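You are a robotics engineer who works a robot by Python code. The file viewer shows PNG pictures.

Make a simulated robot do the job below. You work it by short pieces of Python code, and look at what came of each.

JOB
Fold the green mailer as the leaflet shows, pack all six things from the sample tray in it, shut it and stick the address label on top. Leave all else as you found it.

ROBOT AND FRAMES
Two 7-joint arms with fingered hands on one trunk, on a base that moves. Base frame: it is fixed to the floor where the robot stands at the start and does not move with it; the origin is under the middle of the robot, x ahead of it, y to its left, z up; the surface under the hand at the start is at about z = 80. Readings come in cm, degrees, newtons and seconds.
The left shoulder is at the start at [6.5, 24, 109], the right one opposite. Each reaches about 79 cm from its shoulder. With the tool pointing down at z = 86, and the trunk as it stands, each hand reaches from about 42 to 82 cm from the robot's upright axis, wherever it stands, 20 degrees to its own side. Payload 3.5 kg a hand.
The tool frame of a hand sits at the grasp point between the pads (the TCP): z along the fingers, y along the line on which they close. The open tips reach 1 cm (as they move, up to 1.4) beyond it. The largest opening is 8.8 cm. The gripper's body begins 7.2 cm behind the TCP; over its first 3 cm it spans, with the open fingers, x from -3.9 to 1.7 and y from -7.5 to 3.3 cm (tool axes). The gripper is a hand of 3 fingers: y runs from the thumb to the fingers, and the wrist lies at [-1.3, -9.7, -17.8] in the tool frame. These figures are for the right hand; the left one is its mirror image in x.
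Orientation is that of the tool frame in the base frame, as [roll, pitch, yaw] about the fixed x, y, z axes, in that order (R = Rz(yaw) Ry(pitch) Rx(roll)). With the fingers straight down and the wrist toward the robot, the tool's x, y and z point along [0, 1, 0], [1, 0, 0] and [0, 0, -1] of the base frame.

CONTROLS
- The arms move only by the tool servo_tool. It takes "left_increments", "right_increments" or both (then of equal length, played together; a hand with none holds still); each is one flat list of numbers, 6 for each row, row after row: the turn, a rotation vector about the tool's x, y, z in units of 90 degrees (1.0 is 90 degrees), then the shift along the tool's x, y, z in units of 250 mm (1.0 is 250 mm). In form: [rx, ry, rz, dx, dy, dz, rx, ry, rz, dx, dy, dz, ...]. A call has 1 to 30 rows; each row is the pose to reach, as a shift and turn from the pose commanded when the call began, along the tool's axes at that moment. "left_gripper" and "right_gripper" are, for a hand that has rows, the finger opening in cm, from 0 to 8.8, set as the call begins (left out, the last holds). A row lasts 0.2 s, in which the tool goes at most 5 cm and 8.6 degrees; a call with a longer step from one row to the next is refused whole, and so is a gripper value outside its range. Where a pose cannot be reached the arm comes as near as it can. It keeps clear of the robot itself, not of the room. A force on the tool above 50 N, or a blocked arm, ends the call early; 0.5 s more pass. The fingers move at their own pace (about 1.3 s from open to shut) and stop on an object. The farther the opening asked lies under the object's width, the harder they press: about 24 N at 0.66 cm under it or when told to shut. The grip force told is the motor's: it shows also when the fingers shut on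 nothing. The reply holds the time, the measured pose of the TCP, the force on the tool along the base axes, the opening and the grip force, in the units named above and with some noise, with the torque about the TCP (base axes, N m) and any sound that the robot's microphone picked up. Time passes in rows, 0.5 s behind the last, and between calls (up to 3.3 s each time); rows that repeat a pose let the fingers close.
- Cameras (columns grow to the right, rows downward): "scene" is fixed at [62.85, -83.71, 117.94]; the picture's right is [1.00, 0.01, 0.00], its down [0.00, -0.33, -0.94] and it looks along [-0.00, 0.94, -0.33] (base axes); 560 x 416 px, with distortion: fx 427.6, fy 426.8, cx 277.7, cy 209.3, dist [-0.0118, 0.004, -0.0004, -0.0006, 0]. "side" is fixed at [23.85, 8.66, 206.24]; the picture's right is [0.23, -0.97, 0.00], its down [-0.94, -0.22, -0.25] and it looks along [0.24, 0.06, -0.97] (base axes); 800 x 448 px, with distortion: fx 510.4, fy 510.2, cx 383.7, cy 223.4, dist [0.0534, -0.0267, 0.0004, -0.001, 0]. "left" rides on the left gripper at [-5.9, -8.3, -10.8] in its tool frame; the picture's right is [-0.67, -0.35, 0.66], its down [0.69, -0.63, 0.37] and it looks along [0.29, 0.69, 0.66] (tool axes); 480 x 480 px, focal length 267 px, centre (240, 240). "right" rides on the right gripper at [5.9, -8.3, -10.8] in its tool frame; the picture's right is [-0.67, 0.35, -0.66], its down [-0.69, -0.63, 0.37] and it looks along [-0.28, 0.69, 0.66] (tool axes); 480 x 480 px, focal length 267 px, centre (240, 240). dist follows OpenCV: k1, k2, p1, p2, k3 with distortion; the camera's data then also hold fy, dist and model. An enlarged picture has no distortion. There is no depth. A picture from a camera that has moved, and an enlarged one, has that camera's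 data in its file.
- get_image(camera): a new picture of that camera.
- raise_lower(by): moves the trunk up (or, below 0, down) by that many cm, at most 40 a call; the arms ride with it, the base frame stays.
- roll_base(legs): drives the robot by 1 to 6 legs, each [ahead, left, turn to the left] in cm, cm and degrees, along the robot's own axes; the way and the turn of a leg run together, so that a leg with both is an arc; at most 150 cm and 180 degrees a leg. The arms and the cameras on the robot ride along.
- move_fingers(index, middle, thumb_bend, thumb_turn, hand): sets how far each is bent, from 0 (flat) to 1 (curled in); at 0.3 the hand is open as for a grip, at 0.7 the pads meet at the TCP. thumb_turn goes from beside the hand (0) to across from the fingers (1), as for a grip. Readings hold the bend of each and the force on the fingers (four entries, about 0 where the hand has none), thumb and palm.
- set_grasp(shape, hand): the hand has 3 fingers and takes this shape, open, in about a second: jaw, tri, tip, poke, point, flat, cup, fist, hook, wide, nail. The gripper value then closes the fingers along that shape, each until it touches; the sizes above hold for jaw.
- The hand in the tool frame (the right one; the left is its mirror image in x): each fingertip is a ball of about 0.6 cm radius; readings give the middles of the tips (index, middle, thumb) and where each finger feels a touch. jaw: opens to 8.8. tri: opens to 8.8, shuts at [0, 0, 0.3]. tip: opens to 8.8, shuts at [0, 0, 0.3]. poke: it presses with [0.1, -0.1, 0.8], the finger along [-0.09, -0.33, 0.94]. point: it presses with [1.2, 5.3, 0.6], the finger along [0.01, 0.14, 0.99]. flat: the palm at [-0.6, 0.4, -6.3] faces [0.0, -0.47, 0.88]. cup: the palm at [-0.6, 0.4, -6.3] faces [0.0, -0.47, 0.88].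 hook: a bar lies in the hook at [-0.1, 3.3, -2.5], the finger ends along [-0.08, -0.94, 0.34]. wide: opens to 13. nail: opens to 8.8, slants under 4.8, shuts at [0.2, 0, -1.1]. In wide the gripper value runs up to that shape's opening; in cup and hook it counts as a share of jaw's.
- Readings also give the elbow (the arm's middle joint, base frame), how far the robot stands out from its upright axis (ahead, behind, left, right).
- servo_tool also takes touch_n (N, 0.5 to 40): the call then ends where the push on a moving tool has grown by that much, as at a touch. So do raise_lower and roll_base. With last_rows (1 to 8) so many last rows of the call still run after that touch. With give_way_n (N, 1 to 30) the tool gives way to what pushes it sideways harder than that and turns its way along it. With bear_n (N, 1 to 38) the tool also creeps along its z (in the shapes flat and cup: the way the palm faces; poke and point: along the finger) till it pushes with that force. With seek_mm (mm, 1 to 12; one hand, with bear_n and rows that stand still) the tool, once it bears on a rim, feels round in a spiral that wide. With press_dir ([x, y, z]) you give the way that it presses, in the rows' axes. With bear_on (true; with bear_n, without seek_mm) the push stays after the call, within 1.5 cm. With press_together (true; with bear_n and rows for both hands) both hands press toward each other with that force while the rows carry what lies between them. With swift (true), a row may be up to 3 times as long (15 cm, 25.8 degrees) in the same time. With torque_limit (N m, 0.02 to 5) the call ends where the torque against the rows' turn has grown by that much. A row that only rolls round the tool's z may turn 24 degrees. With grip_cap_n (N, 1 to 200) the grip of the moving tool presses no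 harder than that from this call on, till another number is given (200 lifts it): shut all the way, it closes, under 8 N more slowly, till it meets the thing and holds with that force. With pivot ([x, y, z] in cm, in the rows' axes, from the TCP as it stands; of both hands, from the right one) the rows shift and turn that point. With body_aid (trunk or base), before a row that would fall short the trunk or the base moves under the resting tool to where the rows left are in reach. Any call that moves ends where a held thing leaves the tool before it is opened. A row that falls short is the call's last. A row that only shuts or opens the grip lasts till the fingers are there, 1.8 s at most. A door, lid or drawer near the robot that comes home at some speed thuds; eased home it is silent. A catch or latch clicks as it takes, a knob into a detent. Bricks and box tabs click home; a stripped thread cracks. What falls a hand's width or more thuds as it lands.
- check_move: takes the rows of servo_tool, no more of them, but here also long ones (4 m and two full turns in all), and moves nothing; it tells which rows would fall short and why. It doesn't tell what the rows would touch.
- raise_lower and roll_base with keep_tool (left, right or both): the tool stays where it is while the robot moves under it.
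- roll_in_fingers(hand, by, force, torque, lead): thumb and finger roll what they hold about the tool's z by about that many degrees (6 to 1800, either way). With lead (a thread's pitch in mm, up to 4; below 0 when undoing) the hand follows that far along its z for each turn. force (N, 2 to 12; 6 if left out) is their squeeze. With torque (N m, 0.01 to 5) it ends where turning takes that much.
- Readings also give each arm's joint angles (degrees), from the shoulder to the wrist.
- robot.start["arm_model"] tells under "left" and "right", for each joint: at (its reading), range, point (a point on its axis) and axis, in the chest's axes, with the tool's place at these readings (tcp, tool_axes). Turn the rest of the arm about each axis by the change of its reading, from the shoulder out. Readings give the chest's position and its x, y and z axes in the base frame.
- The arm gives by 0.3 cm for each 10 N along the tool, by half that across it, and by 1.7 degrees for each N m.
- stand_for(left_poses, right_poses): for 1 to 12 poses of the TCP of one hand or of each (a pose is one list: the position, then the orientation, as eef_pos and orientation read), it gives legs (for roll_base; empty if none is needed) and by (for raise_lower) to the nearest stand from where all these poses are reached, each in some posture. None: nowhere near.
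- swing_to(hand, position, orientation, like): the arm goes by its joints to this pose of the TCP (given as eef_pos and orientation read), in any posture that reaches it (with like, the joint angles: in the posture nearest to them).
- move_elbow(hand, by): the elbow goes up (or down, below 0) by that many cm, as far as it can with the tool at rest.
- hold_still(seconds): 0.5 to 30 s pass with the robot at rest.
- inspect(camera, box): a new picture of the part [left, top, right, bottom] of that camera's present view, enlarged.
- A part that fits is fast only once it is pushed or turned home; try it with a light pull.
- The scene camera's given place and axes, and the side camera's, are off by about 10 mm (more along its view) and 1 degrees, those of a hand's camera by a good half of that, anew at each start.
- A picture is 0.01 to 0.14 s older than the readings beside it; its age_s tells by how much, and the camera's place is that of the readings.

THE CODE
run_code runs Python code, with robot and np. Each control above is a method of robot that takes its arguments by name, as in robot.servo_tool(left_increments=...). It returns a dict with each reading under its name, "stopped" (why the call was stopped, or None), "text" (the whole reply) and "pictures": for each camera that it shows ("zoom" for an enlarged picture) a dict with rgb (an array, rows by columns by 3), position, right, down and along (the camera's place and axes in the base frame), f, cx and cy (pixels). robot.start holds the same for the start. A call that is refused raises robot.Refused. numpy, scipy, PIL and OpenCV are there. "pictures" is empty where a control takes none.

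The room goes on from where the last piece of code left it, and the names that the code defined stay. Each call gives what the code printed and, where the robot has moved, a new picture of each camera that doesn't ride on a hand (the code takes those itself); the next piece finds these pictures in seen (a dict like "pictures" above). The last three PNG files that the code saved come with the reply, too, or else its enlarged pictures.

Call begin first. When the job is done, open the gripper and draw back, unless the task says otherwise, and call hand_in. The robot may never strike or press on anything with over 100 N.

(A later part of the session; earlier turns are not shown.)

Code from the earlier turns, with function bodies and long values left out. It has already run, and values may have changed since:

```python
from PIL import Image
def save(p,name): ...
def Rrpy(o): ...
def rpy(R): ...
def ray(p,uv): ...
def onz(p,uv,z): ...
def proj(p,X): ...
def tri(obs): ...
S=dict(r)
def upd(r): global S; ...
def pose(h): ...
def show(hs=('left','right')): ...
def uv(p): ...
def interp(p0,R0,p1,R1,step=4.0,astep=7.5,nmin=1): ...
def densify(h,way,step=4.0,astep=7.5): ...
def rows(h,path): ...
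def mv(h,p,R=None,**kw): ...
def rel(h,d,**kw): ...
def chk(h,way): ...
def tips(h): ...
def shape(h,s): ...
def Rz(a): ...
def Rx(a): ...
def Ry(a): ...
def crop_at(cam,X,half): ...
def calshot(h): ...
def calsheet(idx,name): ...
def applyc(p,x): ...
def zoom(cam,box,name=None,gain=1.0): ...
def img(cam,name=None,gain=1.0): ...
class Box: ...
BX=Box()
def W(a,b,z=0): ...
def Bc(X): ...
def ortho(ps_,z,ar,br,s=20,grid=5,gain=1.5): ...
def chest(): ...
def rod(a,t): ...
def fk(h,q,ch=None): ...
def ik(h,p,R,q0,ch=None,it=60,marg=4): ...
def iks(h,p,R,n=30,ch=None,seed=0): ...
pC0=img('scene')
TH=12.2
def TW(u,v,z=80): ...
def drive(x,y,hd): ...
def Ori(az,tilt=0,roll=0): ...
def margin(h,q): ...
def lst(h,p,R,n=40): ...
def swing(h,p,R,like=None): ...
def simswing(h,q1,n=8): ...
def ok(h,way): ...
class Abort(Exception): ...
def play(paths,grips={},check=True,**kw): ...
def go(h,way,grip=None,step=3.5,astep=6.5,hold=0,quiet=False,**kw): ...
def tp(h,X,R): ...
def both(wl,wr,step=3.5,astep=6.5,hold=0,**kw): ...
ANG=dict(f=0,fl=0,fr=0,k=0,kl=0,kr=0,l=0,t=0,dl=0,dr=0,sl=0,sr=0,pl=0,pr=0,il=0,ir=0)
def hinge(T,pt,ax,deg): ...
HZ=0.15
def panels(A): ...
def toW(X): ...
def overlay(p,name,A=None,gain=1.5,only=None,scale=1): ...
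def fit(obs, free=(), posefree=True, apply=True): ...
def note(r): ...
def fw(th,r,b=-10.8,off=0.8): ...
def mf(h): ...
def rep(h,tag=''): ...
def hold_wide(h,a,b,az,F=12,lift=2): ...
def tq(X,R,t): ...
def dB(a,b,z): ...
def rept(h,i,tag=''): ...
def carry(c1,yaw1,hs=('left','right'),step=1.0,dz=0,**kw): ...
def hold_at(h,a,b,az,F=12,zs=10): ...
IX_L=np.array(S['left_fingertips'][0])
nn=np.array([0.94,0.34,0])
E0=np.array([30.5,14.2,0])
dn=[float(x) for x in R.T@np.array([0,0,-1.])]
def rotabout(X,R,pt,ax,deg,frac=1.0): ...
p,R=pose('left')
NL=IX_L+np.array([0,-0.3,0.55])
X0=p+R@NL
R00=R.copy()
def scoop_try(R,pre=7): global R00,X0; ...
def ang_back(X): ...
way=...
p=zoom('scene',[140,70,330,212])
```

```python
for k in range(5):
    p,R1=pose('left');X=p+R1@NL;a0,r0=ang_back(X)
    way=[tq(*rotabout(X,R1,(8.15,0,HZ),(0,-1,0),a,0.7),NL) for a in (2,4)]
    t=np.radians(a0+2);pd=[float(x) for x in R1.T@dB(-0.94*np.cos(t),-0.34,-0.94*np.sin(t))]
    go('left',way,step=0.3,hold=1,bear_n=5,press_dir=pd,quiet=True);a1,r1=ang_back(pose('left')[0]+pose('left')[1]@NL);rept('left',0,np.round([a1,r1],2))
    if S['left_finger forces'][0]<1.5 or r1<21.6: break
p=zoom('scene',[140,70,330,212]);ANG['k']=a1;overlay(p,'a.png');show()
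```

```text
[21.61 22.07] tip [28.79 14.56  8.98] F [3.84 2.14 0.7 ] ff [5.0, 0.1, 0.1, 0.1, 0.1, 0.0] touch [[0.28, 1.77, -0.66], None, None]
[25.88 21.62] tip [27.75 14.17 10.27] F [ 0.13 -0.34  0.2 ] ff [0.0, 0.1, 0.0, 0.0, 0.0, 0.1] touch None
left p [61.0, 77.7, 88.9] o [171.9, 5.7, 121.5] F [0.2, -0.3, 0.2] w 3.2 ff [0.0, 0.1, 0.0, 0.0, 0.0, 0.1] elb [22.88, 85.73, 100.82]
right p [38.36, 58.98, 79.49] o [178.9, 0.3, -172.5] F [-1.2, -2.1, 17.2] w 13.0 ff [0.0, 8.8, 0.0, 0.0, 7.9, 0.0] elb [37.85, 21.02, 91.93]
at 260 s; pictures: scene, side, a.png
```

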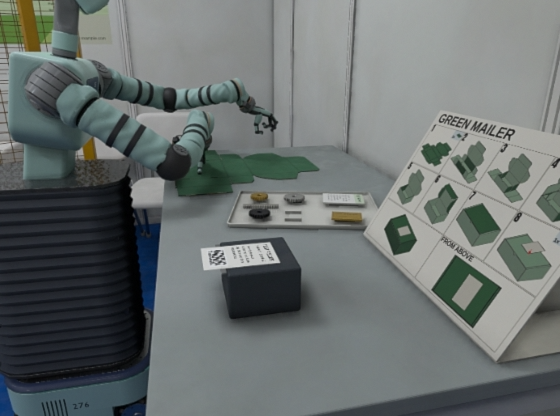

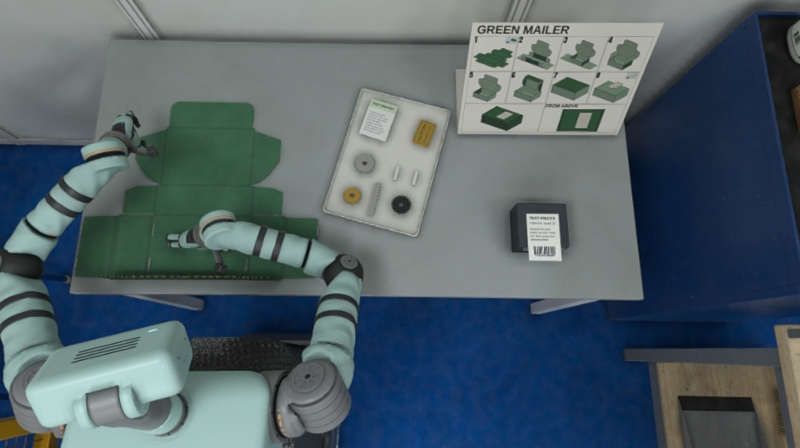

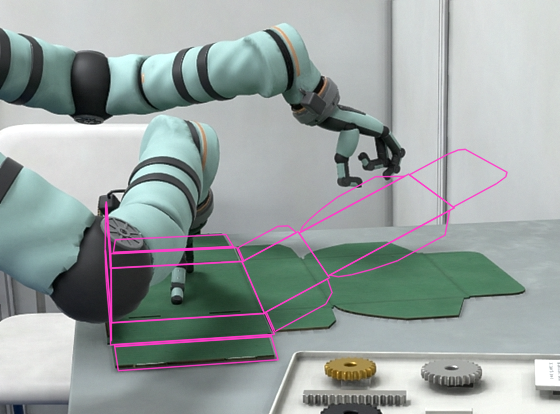

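```python
ANG['k']=0
pA=zoom('side',[40,70,340,330]);overlay(pA,'c.png')
scoop_try(Ori(20,8),pre=8)
for k in range(12):
    if S['left_finger forces'][0]<1.5: break
    p,R1=pose('left');X=p+R1@NL;a0,r0=ang_back(X)
    way=[tq(*rotabout(X,R1,(8.15,0,HZ),(0,-1,0),a,0.6),NL) for a in (2,4)]
    t=np.radians(a0+2);pd=[float(x) for x in R1.T@dB(-0.94*np.cos(t),-0.34,-0.94*np.sin(t))]
    go('left',way,step=0.25,hold=2,bear_n=8.5,press_dir=pd,quiet=True);a1,r1=ang_back(pose('left')[0]+pose('left')[1]@NL);rept('left',0,np.round([a1,r1],2))
    if r1<21.4 or a1>44: break
p=zoom('scene',[140,70,330,212]);ANG['k']=a1;overlay(p,'a.png');show()
```

```text
down tip [31.78 14.72  0.59] F [0.36 0.06 1.17] ff [2.9, 0.0, 0.0, 0.0, 0.0, 0.1] touch [[-0.4, 1.99, -0.57], None, None]
 tip [31.5  14.5   0.73] F [1.18 0.21 3.94] ff [2.8, 0.0, 0.1, 0.1, 0.0, 0.0] touch [[-0.35, 2.1, -0.33], None, None]
 tip [31.11 14.52  0.59] F [0.6  0.29 1.81] ff [1.9, 0.0, 0.0, 0.0, 0.0, 0.0] touch [[-0.36, 1.89, -0.38], None, None]
 tip [30.94 14.41  0.53] F [1.01 0.38 2.98] ff [3.0, 0.0, 0.1, 0.0, 0.0, 0.1] touch [[-0.41, 2.06, -0.51], None, None]
 tip [30.9  14.38  0.56] F [1.58 0.61 4.1 ] ff [5.2, 0.0, 0.0, 0.0, 0.0, 0.0] touch [[-0.3, 1.99, -0.47], None, None]
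 tip [30.8  14.27  0.71] F [5.06 1.03 4.7 ] ff [8.1, 0.1, 0.0, 0.0, 0.1, 0.0] touch [[-0.1, 2.13, -0.38], None, None]
 tip [30.75 14.29  0.67] F [8.46 1.23 2.79] ff [10.6, 0.0, 0.0, 0.0, 0.1, 0.0] touch [[0.13, 2.1, -0.55], None, None]
lift tip [30.39 14.24  0.86] F [ 8.27  3.61 -0.55] ff [8.3, 0.0, 0.0, 0.0, 0.1, 0.0] touch [[0.19, 1.93, -0.45], None, None]
lift tip [30.51 14.38  1.37] F [ 7.46  4.11 -0.2 ] ff [9.7, 0.0, 0.1, 0.0, 0.1, 0.1] touch [[0.11, 1.93, -0.45], None, None]
[ 5.65 21.97] tip [30.29 14.38  3.04] F [7.13 2.94 0.35] ff [7.3, 0.0, 0.0, 0.1, 0.0, 0.0] touch [[0.15, 1.9, -0.62], None, None]
[ 9.61 21.96] tip [30.13 14.3   4.39] F [7.15 3.06 0.15] ff [7.9, 0.0, 0.0, 0.0, 0.1, 0.1] touch [[0.32, 1.88, -0.47], None, None]
[13.94 21.92] tip [29.79 14.29  6.11] F [7.   4.01 0.77] ff [8.3, 0.0, 0.1, 0.0, 0.1, 0.1] touch [[0.21, 1.96, -0.54], None, None]
[17.59 21.89] tip [29.31 14.22  7.31] F [7.69 3.33 1.3 ] ff [8.4, 0.0, 0.1, 0.1, 0.0, 0.0] touch [[0.31, 1.89, -0.51], None, None]
[21.61 21.76] tip [28.64 14.35  8.72] F [7.23 3.68 1.25] ff [8.1, 0.0, 0.0, 0.1, 0.0, 0.1] touch [[0.29, 1.93, -0.46], None, None]
[25.53 21.73] tip [28.   14.27 10.09] F [5.52 2.72 1.62] ff [6.6, 0.0, 0.0, 0.1, 0.0, 0.1] touch [[0.22, 1.93, -0.54], None, None]
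[29.68 21.55] tip [27.09 14.25 11.4 ] F [6.5  2.8  2.84] ff [6.7, 0.0, 0.0, 0.0, 0.1, 0.0] touch [[-0.12, 1.88, -0.42], None, None]
[33.92 20.3 ] tip [25.08 13.65 12.24] F [-0.33 -0.06  0.03] ff [0.0, 0.1, 0.1, 0.0, 0.0, 0.0] touch None
left p [58.59, 76.62, 90.74] o [170.2, 6.6, 121.1] F [0.7, -0.3, -0.4] w 3.2 ff [0.0, 0.1, 0.1, 0.0, 0.0, 0.0] elb [21.63, 86.5, 100.18]
right p [38.39, 58.96, 79.53] o [178.8, 0.3, -172.7] F [-1.7, -3.5, 17.4] w 12.98 ff [0.0, 9.3, 0.0, 0.0, 7.9, 0.0] elb [38.16, 20.89, 91.73]
at 288 s; pictures: scene, side, c.png, b.png, a.png
```

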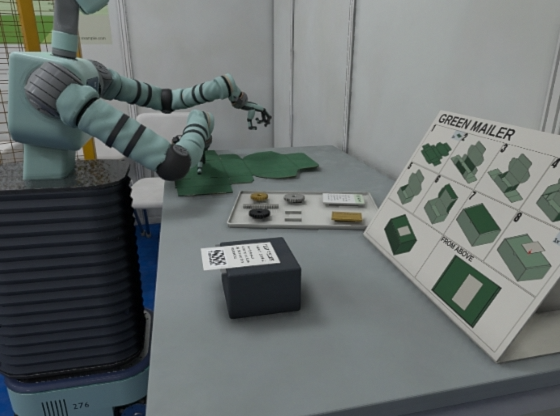

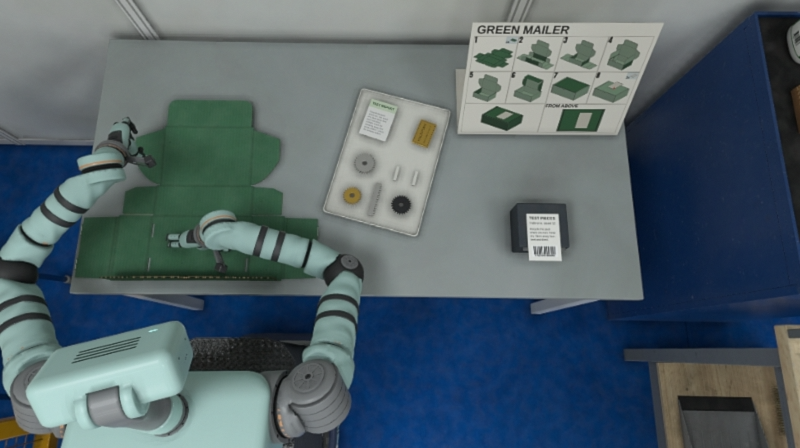

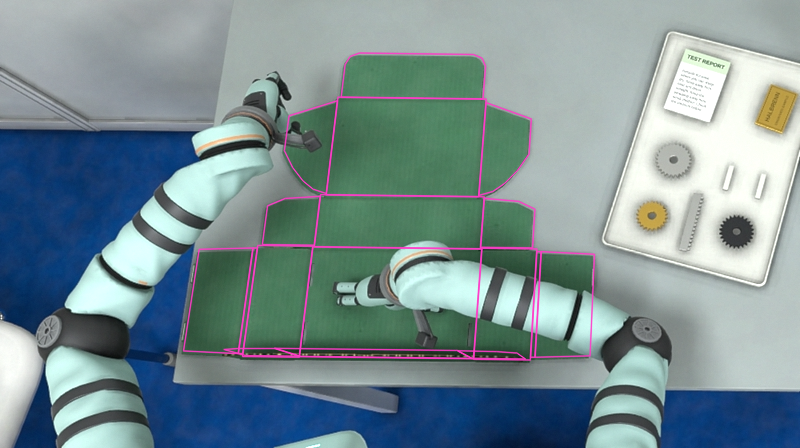

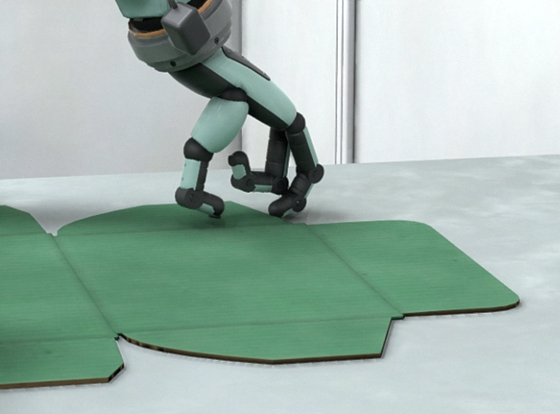

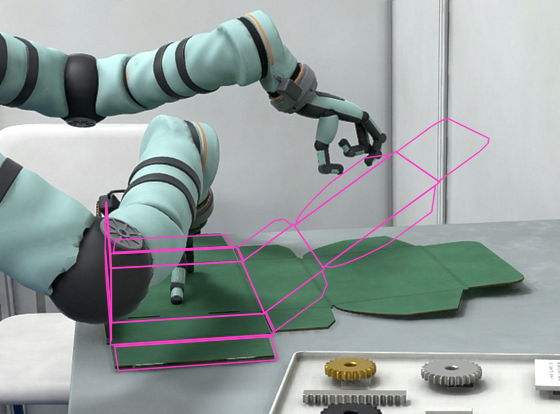

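```python
ANG['k']=0
p=zoom('scene',[228,135,328,195]);overlay(p,'a.png')
pA=zoom('side',[100,85,320,235]);overlay(pA,'b.png')
Image.fromarray(np.clip(np.array(p['rgb'])*1.6,0,255).astype(np.uint8)).save('c.png')
```

```text
at 288 s; pictures: a.png, b.png, c.png
```

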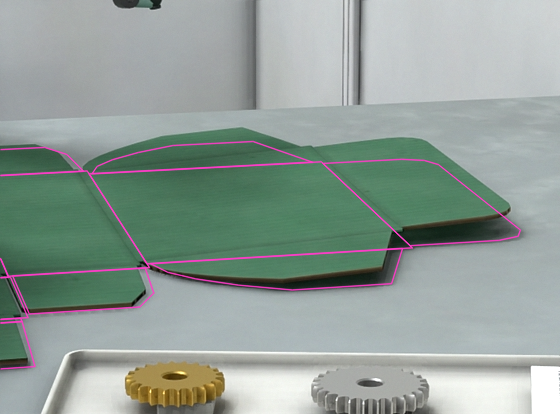

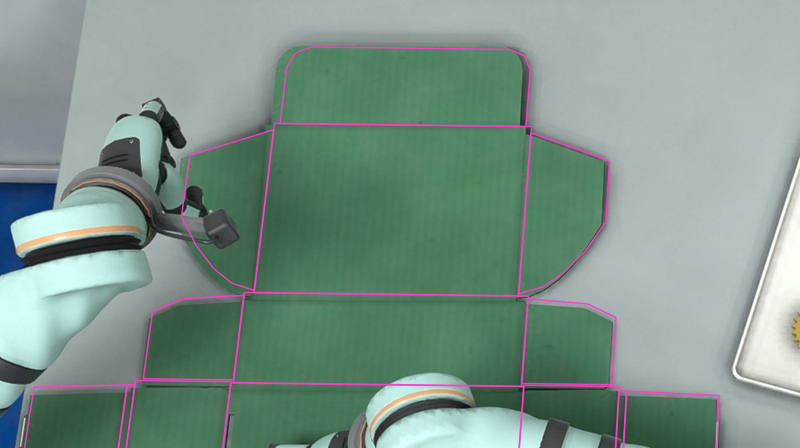

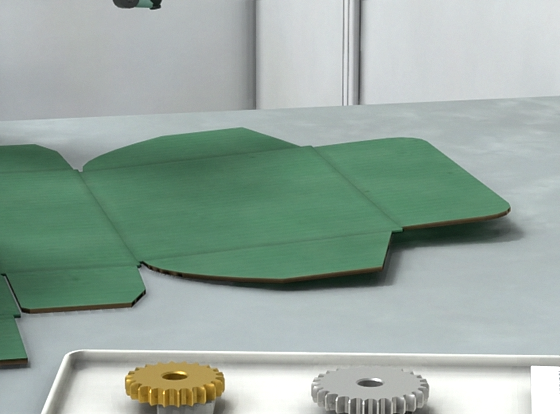

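```python
fit([(p,'dl',5,(242,128)),(p,'dr',5,(382,265)),(p,'dr',4,(279,279)),(pA,'dr',5,(603,164)),(pA,'dl',5,(181,158)),(pA,'ir',2,(718,399)),(pA,'il',2,(31,395)),(pA,'kr',2,(611,321)),(p,'kr',2,(145,288))],['k','l'])
print(panels(ANG)['dl'])
```

```text
d [-0.5  -0.05  0.44] {'k': np.float64(7.0), 'l': np.float64(-7.7)} res cm [-0.01  0.07  0.05  0.17  0.26 -0.32  0.08 -0.25 -0.02  0.08 -0.08 -0.07 -0.01 -0.02  0.05 -0.2  -0.74  0.25]
box [38.09 58.96 80.  ] 12.64 uv [29.94 11.5 ]
[[16.39 11.45  1.14]
 [17.04 13.5   1.13]
 [18.34 15.2   1.11]
 [20.44 17.    1.08]
 [23.14 18.6   1.05]
 [28.84 18.6   0.98]
 [31.44 11.45  0.94]]
at 288 s; pictures: none, as the robot has not moved
```

```python
ANG['k']=1;ANG['l']=3
fit([(p,'dl',5,(242,128)),(p,'dr',5,(382,265)),(p,'dr',4,(279,279)),(pA,'dr',5,(603,164)),(pA,'dl',5,(181,158)),(pA,'ir',2,(718,399)),(pA,'il',2,(31,395)),(pA,'kr',2,(611,321))],['l'])
print(panels(ANG)['dl'][5:])
R=Ori(20,10)
go('left',[tq(W(*(E0+2.5*nn+[0,0,8])),R,IX_L),tq(W(*(E0+2*nn+[0,0,1.2])),R,IX_L)])
dn=[float(x) for x in R.T@np.array([0,0,-1.])]
go('left',[pose('left')],hold=10,bear_n=2,press_dir=dn,quiet=True);rept('left',0,'down')
for d in (1.1,0.3,0.3,0.3,0.4,0.5,0.5):
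    p,R1=pose('left')
    go('left',[(p-dB(*(nn*d)),R1)],step=0.2,hold=2,bear_n=2,press_dir=dn,quiet=True);rept('left',0)
    if (Rz(-BX.yaw)@mf('left'))@nn>4: break
u=proj(pC0,tips('left')[0])[0]
zoom('scene',[u[0]-46,u[1]-34,u[0]+46,u[1]+34],'b.png',1.8)
```

```text
d [-0.11  0.04 -0.15] {'l': np.float64(2.6)} res cm [-0.02 -0.02 -0.05  0.09  0.16 -0.    0.07 -0.19 -0.06  0.05 -0.13  0.1  -0.06 -0.    0.15  0.1 ]
box [37.98 59.   80.  ] 12.49 uv [29.88 11.41]
[[28.87 18.6   1.08]
 [31.47 11.45  1.24]]
down tip [32.63 15.12  0.67] F [-0.04 -0.08  0.36] ff [0.0, 0.0, 0.0, 0.0, 0.4, 0.1] touch [None, None, [0.14, -1.75, -0.52]]
 tip [31.46 14.7   0.5 ] F [0.42 0.01 2.37] ff [2.9, 0.0, 0.0, 0.1, 0.0, 0.0] touch [[-0.41, 2.13, -0.41], None, None]
 tip [31.3  14.57  0.54] F [ 0.36 -0.05  1.57] ff [2.2, 0.1, 0.1, 0.0, 0.0, 0.0] touch [[-0.37, 2.12, -0.42], None, None]
 tip [31.04 14.57  0.63] F [2.21 0.85 2.77] ff [4.5, 0.0, 0.0, 0.0, 0.1, 0.0] touch [[-0.32, 1.98, -0.58], None, None]
 tip [31.14 14.68  0.57] F [6.39 1.72 3.17] ff [8.0, 0.1, 0.0, 0.0, 0.0, 0.1] touch [[-0.13, 2.19, -0.75], None, None]
at 299 s; pictures: scene, side, b.png
```

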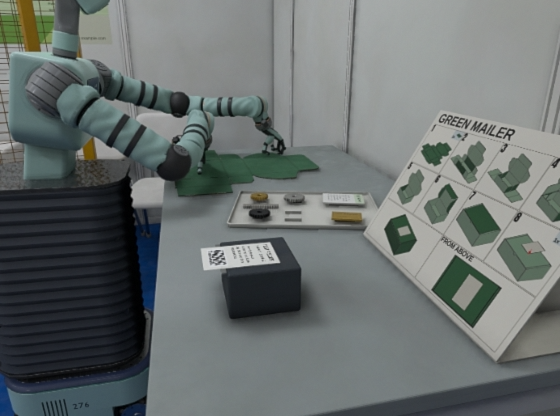

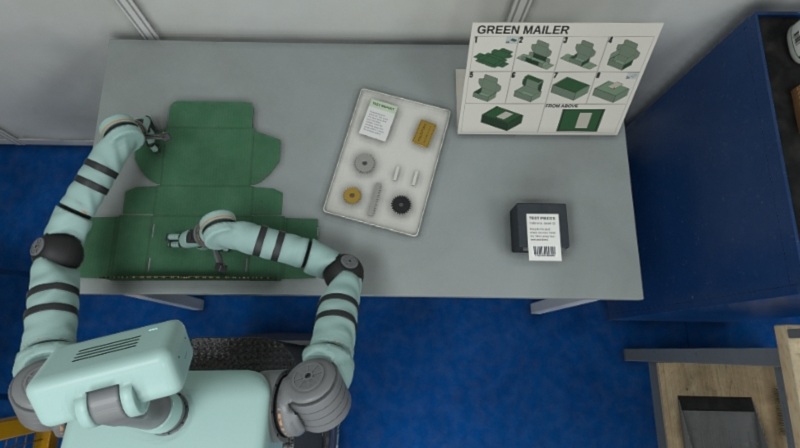

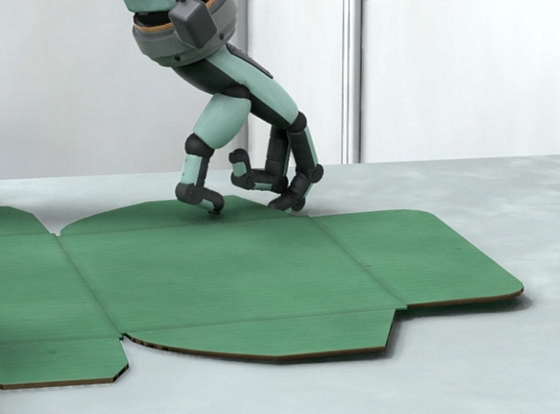

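```python
p,R1=pose('left')
go('left',[(p+dB(*(nn*1.5))+[0,0,0.3],R1),(p+dB(*(nn*1.5))+[0,0,5],R1)])
r=upd(robot.move_fingers(hand='left',thumb_turn=0.15,thumb_bend=0.3));note(r)
upd(robot.hold_still(seconds=0.6))
print(S['left_fingertips'],S['left_bend'])
u=proj(pC0,tips('left')[0])[0]
zoom('scene',[u[0]-46,u[1]-44,u[0]+46,u[1]+24],'b.png',1.8)
img('left','a.png',1.3)
```

```text
OFF left 0.46 0.1
[[-0.06, 2.17, -1.15], [0.8, -0.38, -3.97], [-2.75, -5.05, -0.17]] [0.65, 0.93, 0.35, 0.8]
at 302 s; pictures: scene, side, b.png, a.png
```

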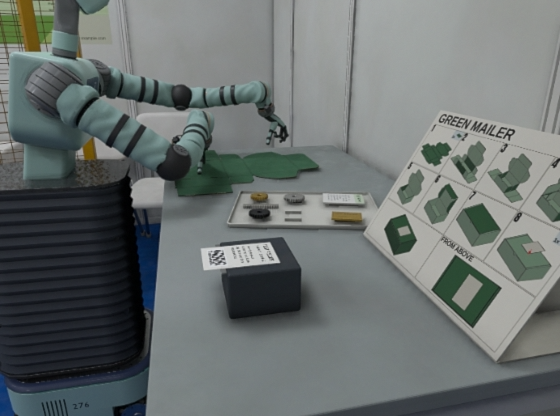

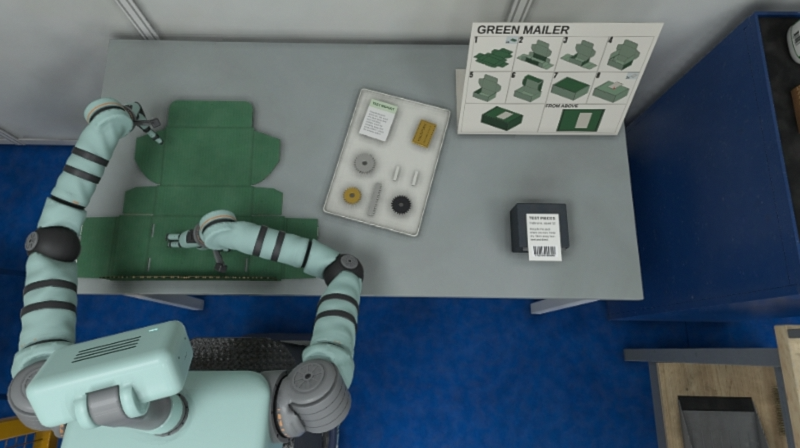

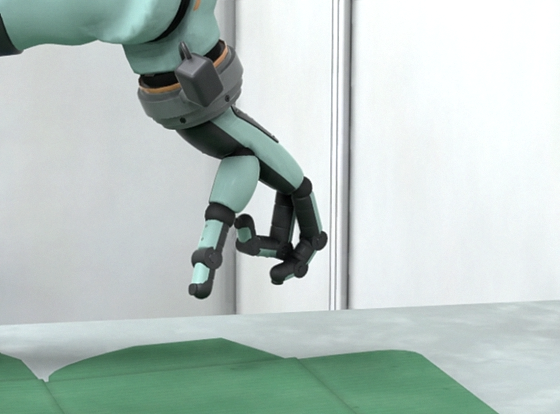

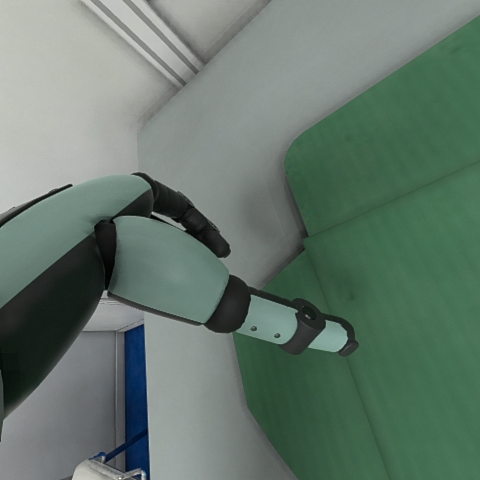

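```python
for kw in (dict(thumb_turn=0.0),dict(thumb_turn=0.0,thumb_bend=0.0),dict(thumb_turn=0.0,thumb_bend=0.6)):
    r=upd(robot.move_fingers(hand='left',**kw));note(r)
    print(kw,S['left_fingertips'],S['left_bend'])
    upd(robot.hold_still(seconds=1.0))
    print(kw,S['left_fingertips'],S['left_bend'])
u=proj(pC0,tips('left')[0])[0]
zoom('scene',[u[0]-46,u[1]-44,u[0]+46,u[1]+24],'b.png',1.8)
```

```text
{'thumb_turn': 0.0} [[-0.06, 2.17, -1.15], [0.8, -0.38, -3.97], [-6.71, -4.46, -2.33]] [0.65, 0.93, 0.29, 0.42]
{'thumb_turn': 0.0} [[-0.06, 2.17, -1.15], [0.8, -0.38, -3.97], [-8.8, -3.01, -5.66]] [0.65, 0.93, 0.34, 0.11]
{'thumb_turn': 0.0, 'thumb_bend': 0.0} [[-0.06, 2.17, -1.15], [0.8, -0.38, -3.97], [-9.04, -3.84, -7.5]] [0.65, 0.93, 0.0, 0.05]
{'thumb_turn': 0.0, 'thumb_bend': 0.0} [[-0.06, 2.17, -1.15], [0.8, -0.38, -3.97], [-9.04, -3.84, -7.5]] [0.65, 0.93, 0.0, 0.05]
{'thumb_turn': 0.0, 'thumb_bend': 0.6} [[-0.06, 2.17, -1.15], [0.8, -0.38, -3.97], [-8.26, 0.14, -5.62]] [0.65, 0.93, 0.44, 0.06]
{'thumb_turn': 0.0, 'thumb_bend': 0.6} [[-0.06, 2.17, -1.15], [0.8, -0.38, -3.97], [-7.97, 0.41, -5.66]] [0.65, 0.93, 0.42, 0.13]
at 308 s; pictures: scene, side, b.png
```

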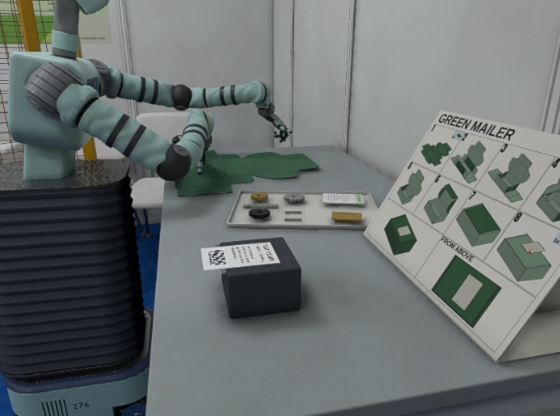

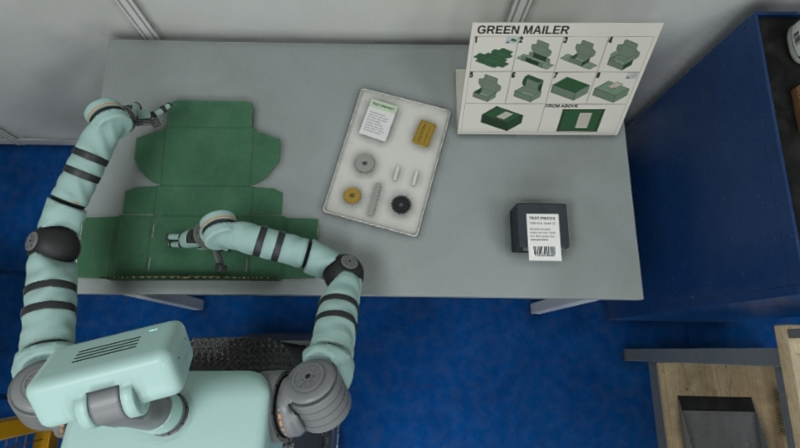

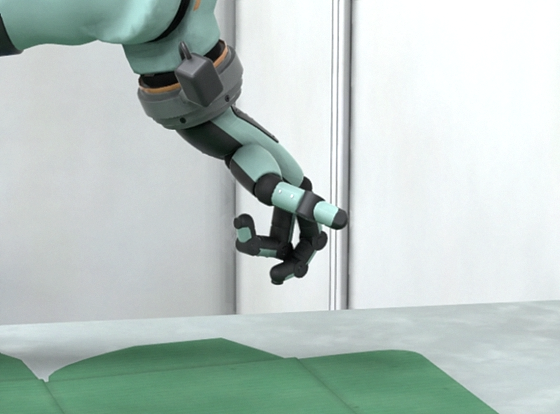

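```python
upd(robot.move_fingers(hand='left',thumb_turn=0.0,thumb_bend=0.0,middle=1.0));upd(robot.hold_still(seconds=1.0));print(S['left_fingertips'],S['left_bend'])
IX_L=np.array(S['left_fingertips'][0])
R=Ori(20,10)
go('left',[tq(W(*(E0+1.8*nn+[0,0,1.2])),R,IX_L)])
dn=[float(x) for x in R.T@np.array([0,0,-1.])]
go('left',[pose('left')],hold=10,bear_n=2,press_dir=dn,quiet=True);rept('left',0,'down')
for d in (0.9,0.3,0.3,0.3,0.3,0.4,0.4):
    p,R1=pose('left')
    go('left',[(p-dB(*(nn*d)),R1)],step=0.2,hold=2,bear_n=2,press_dir=dn,quiet=True);rept('left',0)
    if (Rz(-BX.yaw)@mf('left'))@nn>4: break
u=proj(pC0,tips('left')[0])[0]
zoom('scene',[u[0]-46,u[1]-34,u[0]+46,u[1]+34],'b.png',1.8)
zoom('left',[140,170,300,330],'a.png',1.4)
```

```text
[[-0.06, 2.17, -1.15], [0.79, -0.57, -4.85], [-8.92, -3.66, -7.43]] [0.65, 1.0, 0.06, 0.0]
down tip [32.34 14.89  0.58] F [ 0.22 -0.36  0.84] ff [2.0, 0.0, 0.0, 0.1, 0.1, 0.0] touch [[-0.31, 2.53, -0.53], None, None]
 tip [31.31 14.52  0.68] F [0.71 0.04 2.5 ] ff [1.2, 0.0, 0.1, 0.0, 0.0, 0.1] touch [[-0.44, 2.42, -0.54], None, None]
 tip [31.18 14.34  0.61] F [1.25 0.5  2.41] ff [2.9, 0.2, 0.0, 0.1, 0.0, 0.1] touch [[-0.27, 2.29, -0.63], None, None]
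 tip [31.08 14.27  0.5 ] F [2.59 0.91 2.14] ff [4.3, 0.0, 0.2, 0.0, 0.0, 0.0] touch [[-0.18, 2.14, -0.79], None, None]
 tip [30.74 14.16  0.67] F [1.11 0.77 2.43] ff [3.0, 0.1, 0.1, 0.0, 0.1, 0.0] touch [[-0.37, 2.34, -0.65], None, None]
 tip [30.35 14.21  0.64] F [ 1.17 -0.22  1.46] ff [3.6, 0.2, 0.0, 0.0, 0.0, 0.0] touch [[-0.24, 2.41, -0.69], [0.81, 2.02, -1.92], None]
 tip [30.16 13.95  0.46] F [1.61 0.5  2.55] ff [3.4, 0.4, 0.0, 0.0, 0.0, 0.0] touch [[-0.29, 2.48, -0.73], [0.82, 1.91, -1.96], None]
 tip [29.61 13.84  0.47] F [3.06 0.73 1.97] ff [2.9, 0.0, 0.0, 0.1, 0.0, 0.0] touch [[0.07, 3.18, -1.96], None, None]
at 322 s; pictures: scene, side, b.png, a.png
```

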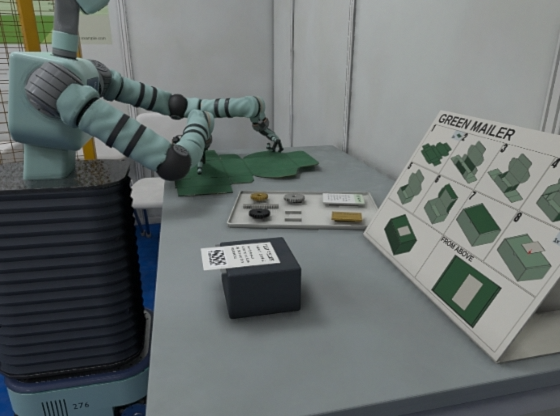

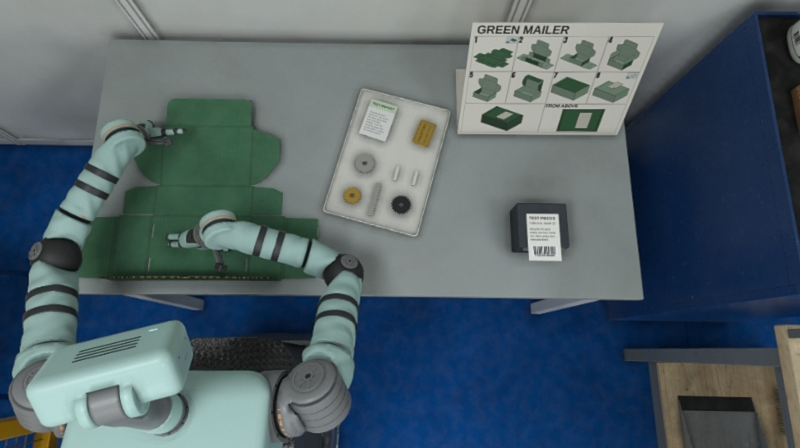

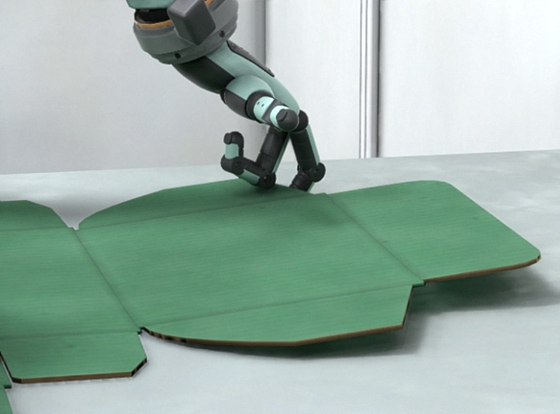

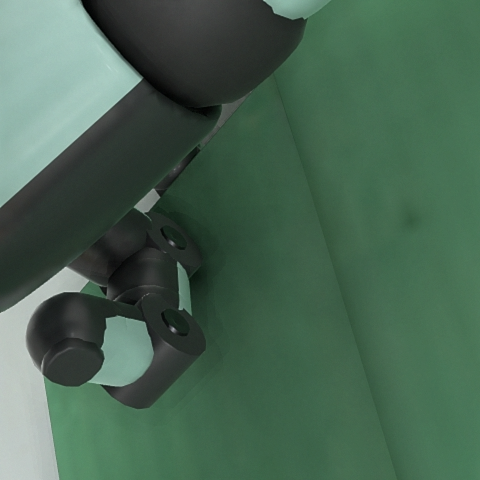

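```python
p,R1=pose('left');X0=p+R1@IX_L;R00=R1.copy();print(Bc(X0))
X0=X0+dB(*(0.1*nn))
def lidway(angs,frac=0.55): return [tq(*rotabout(X0,R00,(8.15,0,HZ),(0,-1,0),a,frac),IX_L) for a in angs]
print(ok('left',lidway(range(10,91,10))))
for seg in ((2,5,8),(12,16,20),(25,30,35),(40,45,50)):
    go('left',lidway(seg),step=0.7,hold=2);rept('left',0,seg[-1])
p=zoom('scene',[130,50,330,200]);ANG['k']=52;ANG['l']=0;overlay(p,'a.png');show()
```

```text
[29.53 13.82  0.64]
left hand would fall short: row 9 (row 9: joint 4 at its end (1 is at the shoulder); short by 1.9 cm and 3.0 degrees; another posture of the arm reaches the last pose; with body_aid the robot looks for a place from which the rows are in reach)
False
8 tip [29.42 13.9   3.46] F [ 0.39  0.65 -0.8 ] ff [0.7, 0.0, 0.0, 0.1, 0.0, 0.0] touch [[0.03, 3.12, -2.1], None, None]
20 tip [28.23 13.82  7.72] F [-0.29 -0.09 -1.22] ff [1.3, 0.0, 0.1, 0.0, 0.1, 0.0] touch [[0.1, 2.2, -1.61], None, None]
35 tip [25.61 13.86 12.92] F [ 0.61 -0.19 -1.71] ff [1.5, 0.0, 0.1, 0.0, 0.1, 0.1] touch [[0.04, 2.02, -1.39], None, None]
50 tip [21.78 13.59 16.66] F [ 0.9   0.84 -1.41] ff [1.4, 0.0, 0.0, 0.0, 0.1, 0.1] touch [[0.04, 2.01, -1.41], None, None]
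left p [54.73, 75.93, 95.08] o [163.8, 9.1, 120.2] F [0.4, 1.4, -0.8] w 11.14 ff [1.4, 0.0, 0.0, 0.0, 0.1, 0.1] elb [18.96, 88.7, 99.69]
right p [38.4, 58.96, 79.61] o [178.9, 0.3, -172.6] F [-2.2, -2.3, 18.5] w 13.01 ff [0.0, 9.7, 0.1, 0.0, 8.2, 0.0] elb [37.95, 21.29, 91.92]
at 331 s; pictures: scene, side, a.png
```

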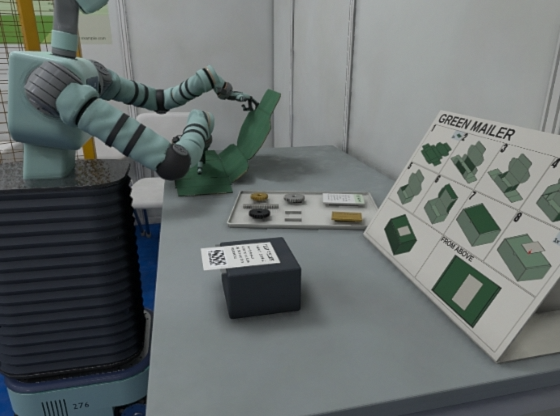

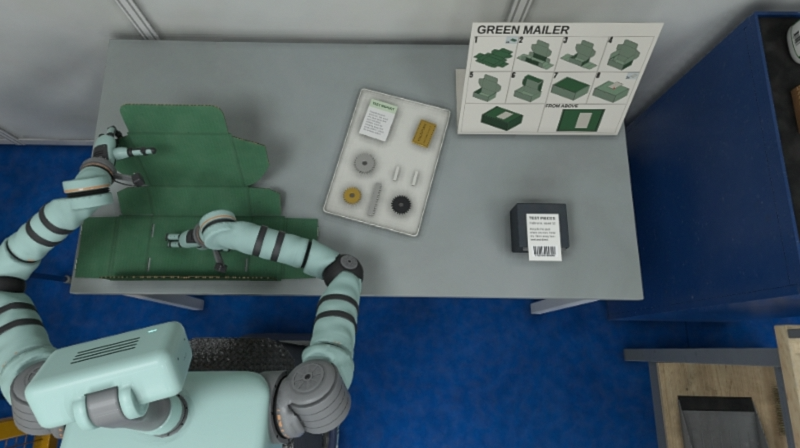

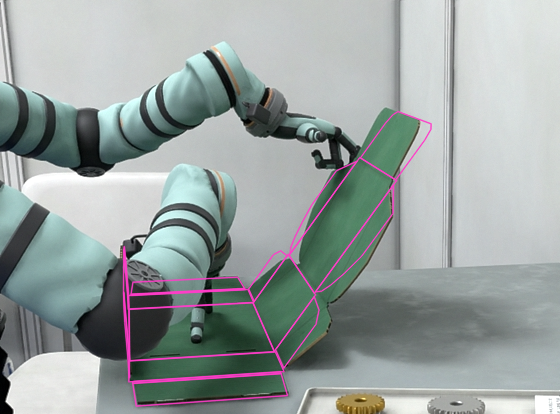

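```python
p,R1=pose('left');X=p+R1@IX_L
X0=X+dB(-0.8*np.cos(np.radians(60)),-0.2,-0.8*np.sin(np.radians(60)));R00=R1.copy()
print(ok('left',lidway(range(0,36,5),0.2)))
for seg in ((0,),(5,10,15),(20,25,30)):
    go('left',lidway(seg,0.2),step=0.7,hold=2);rept('left',0,seg[-1])
p=zoom('scene',[130,50,330,200]);ANG['k']=72;ANG['l']=19;overlay(p,'a.png');show()
```

```text
True
0 tip [21.6  13.58 16.08] F [ 2.09  0.38 -0.47] ff [1.9, 0.0, 0.1, 0.0, 0.0, 0.1] touch [[0.04, 2.08, -1.35], None, None]
15 tip [16.75 13.44 18.91] F [ 1.37  0.38 -0.36] ff [1.5, 0.1, 0.1, 0.0, 0.0, 0.0] touch [[-0.06, 2.02, -1.25], None, None]
30 tip [11.95 13.55 20.43] F [ 1.27  0.15 -0.84] ff [4.7, 3.2, 0.0, 0.0, 0.0, 0.0] touch [[-0.01, 2.18, -1.11], [0.66, 2.61, -2.25], None]
left p [45.11, 73.66, 98.52] o [158.1, 11.1, 119.4] F [1.8, 2.1, -1.2] w 11.25 ff [4.7, 3.2, 0.0, 0.0, 0.0, 0.0] elb [14.5, 91.45, 101.26]
right p [38.41, 58.97, 79.62] o [178.8, 0.4, -172.7] F [-0.2, -1.8, 19.1] w 12.95 ff [0.0, 9.9, 0.0, 0.1, 8.0, 0.0] elb [38.03, 21.2, 91.68]
at 337 s; pictures: scene, side, a.png
```

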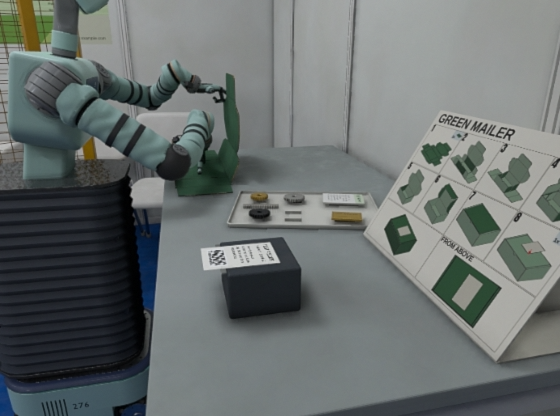

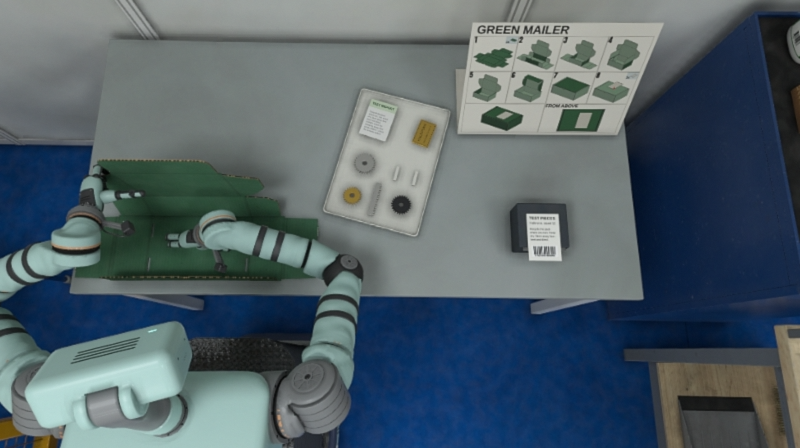

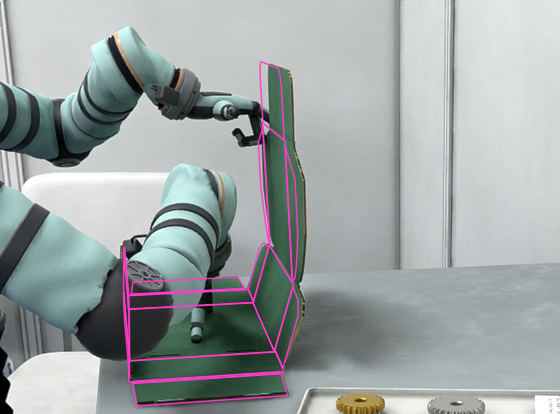

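```python
go('left',lidway((25,20,15,10,5,0,-4),0.2),step=1.2,hold=2);rept('left',0)
p=zoom('scene',[130,50,330,200]);ANG['k']=42;ANG['l']=5;overlay(p,'a.png')
def drive(x,y,hd,keep=None):
    X,Y,H=S['robot x, y, heading'];d=Rz(-H)@np.array([x-X,y-Y,0])
    kw=dict(keep_tool=keep) if keep else {}
    r=upd(robot.roll_base(legs=[[float(d[0]),float(d[1]),0.]]+([[0.,0.,float(hd-H)]] if abs(hd-H)>1 else []),**kw));note(r);print(S['robot x, y, heading'],r['stopped'])
```

```text
tip [22.43 13.32 15.18] F [0.46 1.   0.23] ff [2.6, 2.2, 0.0, 0.0, 0.0, 0.0] touch [[-0.06, 3.55, -2.65], [0.95, 2.32, -1.99], None]
at 340 s; pictures: scene, side, a.png
```

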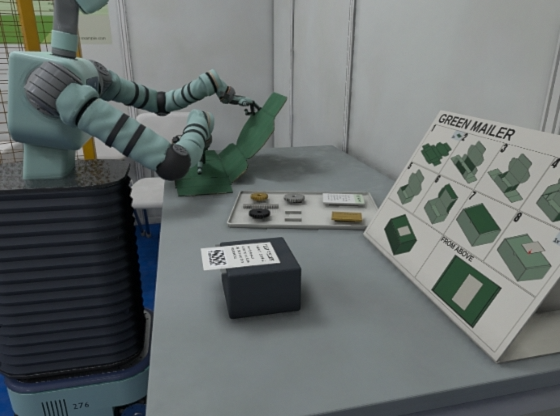

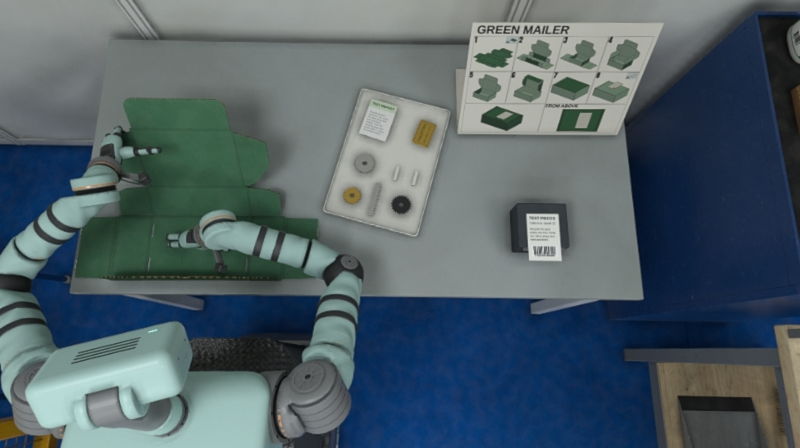

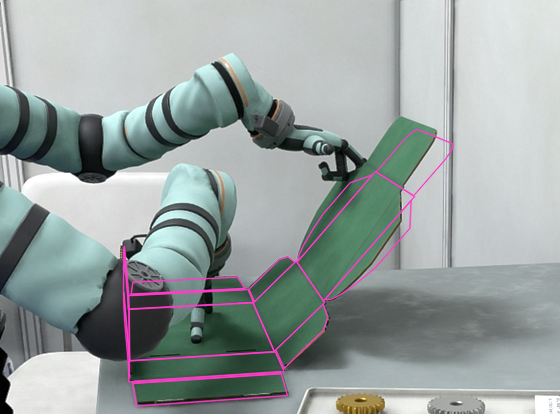

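```python
rel('right',[0,0,2])
t=TW(41,-42);drive(t[0],t[1],TH,keep='both')
hold_at('right',-0.8,-2,45,F=15,zs=1.8)
p,R1=pose('left');X0=p+R1@IX_L;R00=R1.copy();print(Bc(X0),ang_back(X0),rpy(R1))
print(ok('left',lidway(range(0,66,5),0.45)))
show()
```

```text
OFF right 0.9 0.6
[-11.59, 37.18, 12.5] None
hold [array([3.74, 3.24, 0.9 ]), array([4.84, 2.33, 0.76]), array([-5.91, -7.07,  0.7 ])] [0.0, 8.1, 0.0, 0.0, 6.9, 0.0]
[22.54 13.29 15.16] (np.float64(46.19893661798319), np.float64(20.79313393872083)) [164.5   8.8 120.4]
True
left p [55.68, 75.78, 93.48] o [164.5, 8.8, 120.4] F [0.0, -0.4, -0.1] w 11.07 ff [0.3, 0.1, 0.0, 0.0, 0.0, 0.1] elb [14.85, 79.97, 101.03]
right p [37.56, 56.77, 79.44] o [179.0, 0.1, 147.5] F [0.9, -0.7, 15.0] w 13.01 ff [0.0, 8.1, 0.0, 0.0, 6.9, 0.0] elb [27.38, 19.78, 93.62]
at 349 s; pictures: scene, side
```

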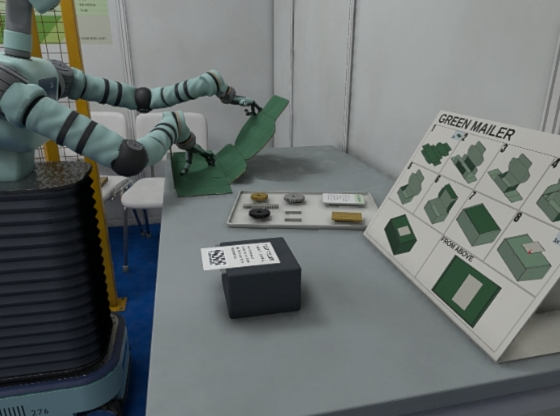

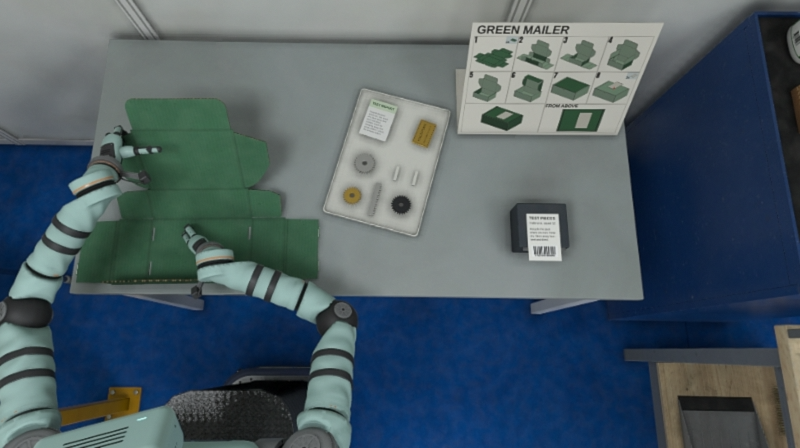

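```python
pA=zoom('side',[60,170,340,310]);overlay(pA,'b.png')
```

```text
at 349 s; pictures: b.png
```

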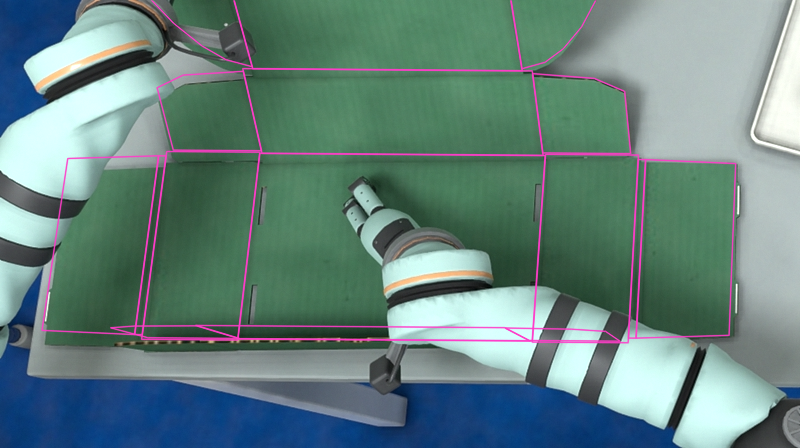

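```python
fit([(pA,'ir',2,(737,163)),(pA,'ir',1,(733,335)),(pA,'il',1,(47,345)),(pA,'sl',2,(170,163))])
p,R1=pose('left');X0=p+R1@IX_L;R00=R1.copy();print(ang_back(X0))
X0=X0+dB(0.2,0,0.2)
for seg in ((5,10,15,20),(25,30,35),(40,45,50),(55,60)):
    go('left',lidway(seg,0.55),step=0.9,hold=2);rept('left',0,seg[-1])
    if S['left_finger forces'][0]>9 or S['left_finger forces'][0]<0.4: break
p=zoom('scene',[110,50,310,200]);ANG['k']=90;ANG['l']=25;overlay(p,'a.png');show()
```

```text
d [-0.53 -0.56  1.2 ] {} res cm [ 0.11  0.03  0.21  0.01 -0.06 -0.05 -0.23 -0.02]
box [37.46 58.44 80.  ] 13.68 uv [30.32 10.77]
(np.float64(44.42864798355092), np.float64(21.43850099986036))
20 tip [17.54 13.38 19.7 ] F [ 0.25  0.21 -0.38] ff [0.7, 0.2, 0.0, 0.0, 0.1, 0.0] touch [[0.02, 1.95, -1.36], None, None]
35 tip [12.31 13.09 21.43] F [ 0.77  0.2  -0.46] ff [1.4, 0.2, 0.0, 0.0, 0.1, 0.0] touch [[0.01, 1.99, -1.32], None, None]
50 tip [ 6.65 13.42 21.84] F [ 0.69 -0.27  0.13] ff [1.7, 0.8, 0.0, 0.1, 0.1, 0.1] touch [[-0.03, 1.9, -1.3], [0.67, 2.19, -1.94], None]
60 tip [ 2.93 13.12 21.07] F [0.62 1.18 0.36] ff [2.1, 1.2, 0.1, 0.0, 0.1, 0.0] touch [[0.0, 1.97, -1.17], [0.65, 2.23, -2.05], None]
left p [36.7, 70.98, 98.71] o [131.7, 16.5, 113.1] F [0.1, 1.8, 1.1] w 11.21 ff [2.1, 1.2, 0.1, 0.0, 0.1, 0.0] elb [0.3, 87.21, 94.12]
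right p [37.59, 56.8, 79.49] o [178.8, 0.1, 147.6] F [1.5, 1.3, 14.7] w 12.99 ff [0.0, 9.2, 0.0, 0.1, 5.6, 0.1] elb [27.38, 19.62, 93.37]
at 358 s; pictures: scene, side, a.png
```

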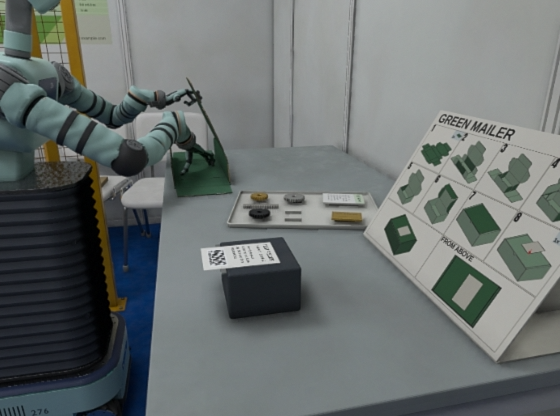

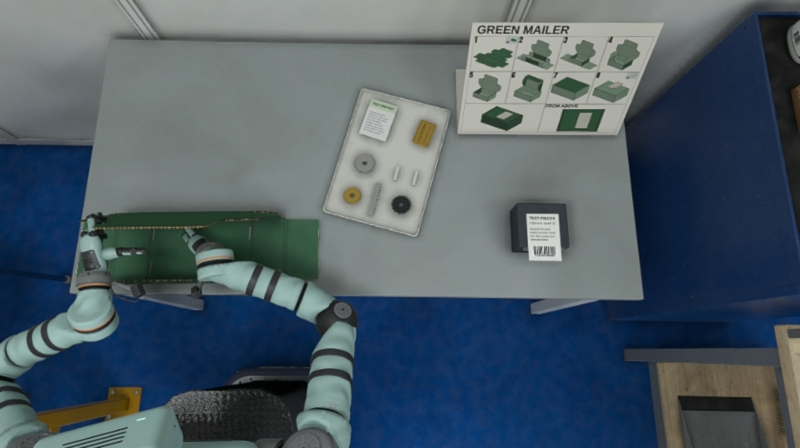

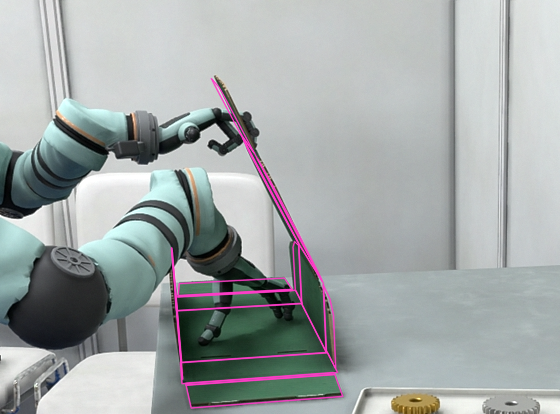

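```python
go('left',lidway((65,71),0.55),step=0.9,hold=3);rept('left',0)
p=zoom('scene',[110,50,310,200]);ANG['k']=102;ANG['l']=23;overlay(p,'a.png')
go('left',lidway((65,60,55,50,45,40,35,30),0.55),step=1.2,hold=3);rept('left',0)
p=zoom('scene',[110,50,310,200]);ANG['k']=70;ANG['l']=10;overlay(p,'b.png')
```

```text
tip [-1.07 13.31 19.91] F [ 0.53 -0.27  0.52] ff [0.7, 0.0, 0.0, 0.0, 0.0, 0.1] touch [[0.02, 1.86, -1.27], None, None]
 tip [14.29 13.35 20.95] F [ 0.29  0.01 -0.1 ] ff [0.7, 0.5, 0.0, 0.0, 0.1, 0.0] touch [[0.02, 1.9, -1.42], [0.84, 2.39, -2.06], None]
at 364 s; pictures: scene, side, a.png, b.png
```

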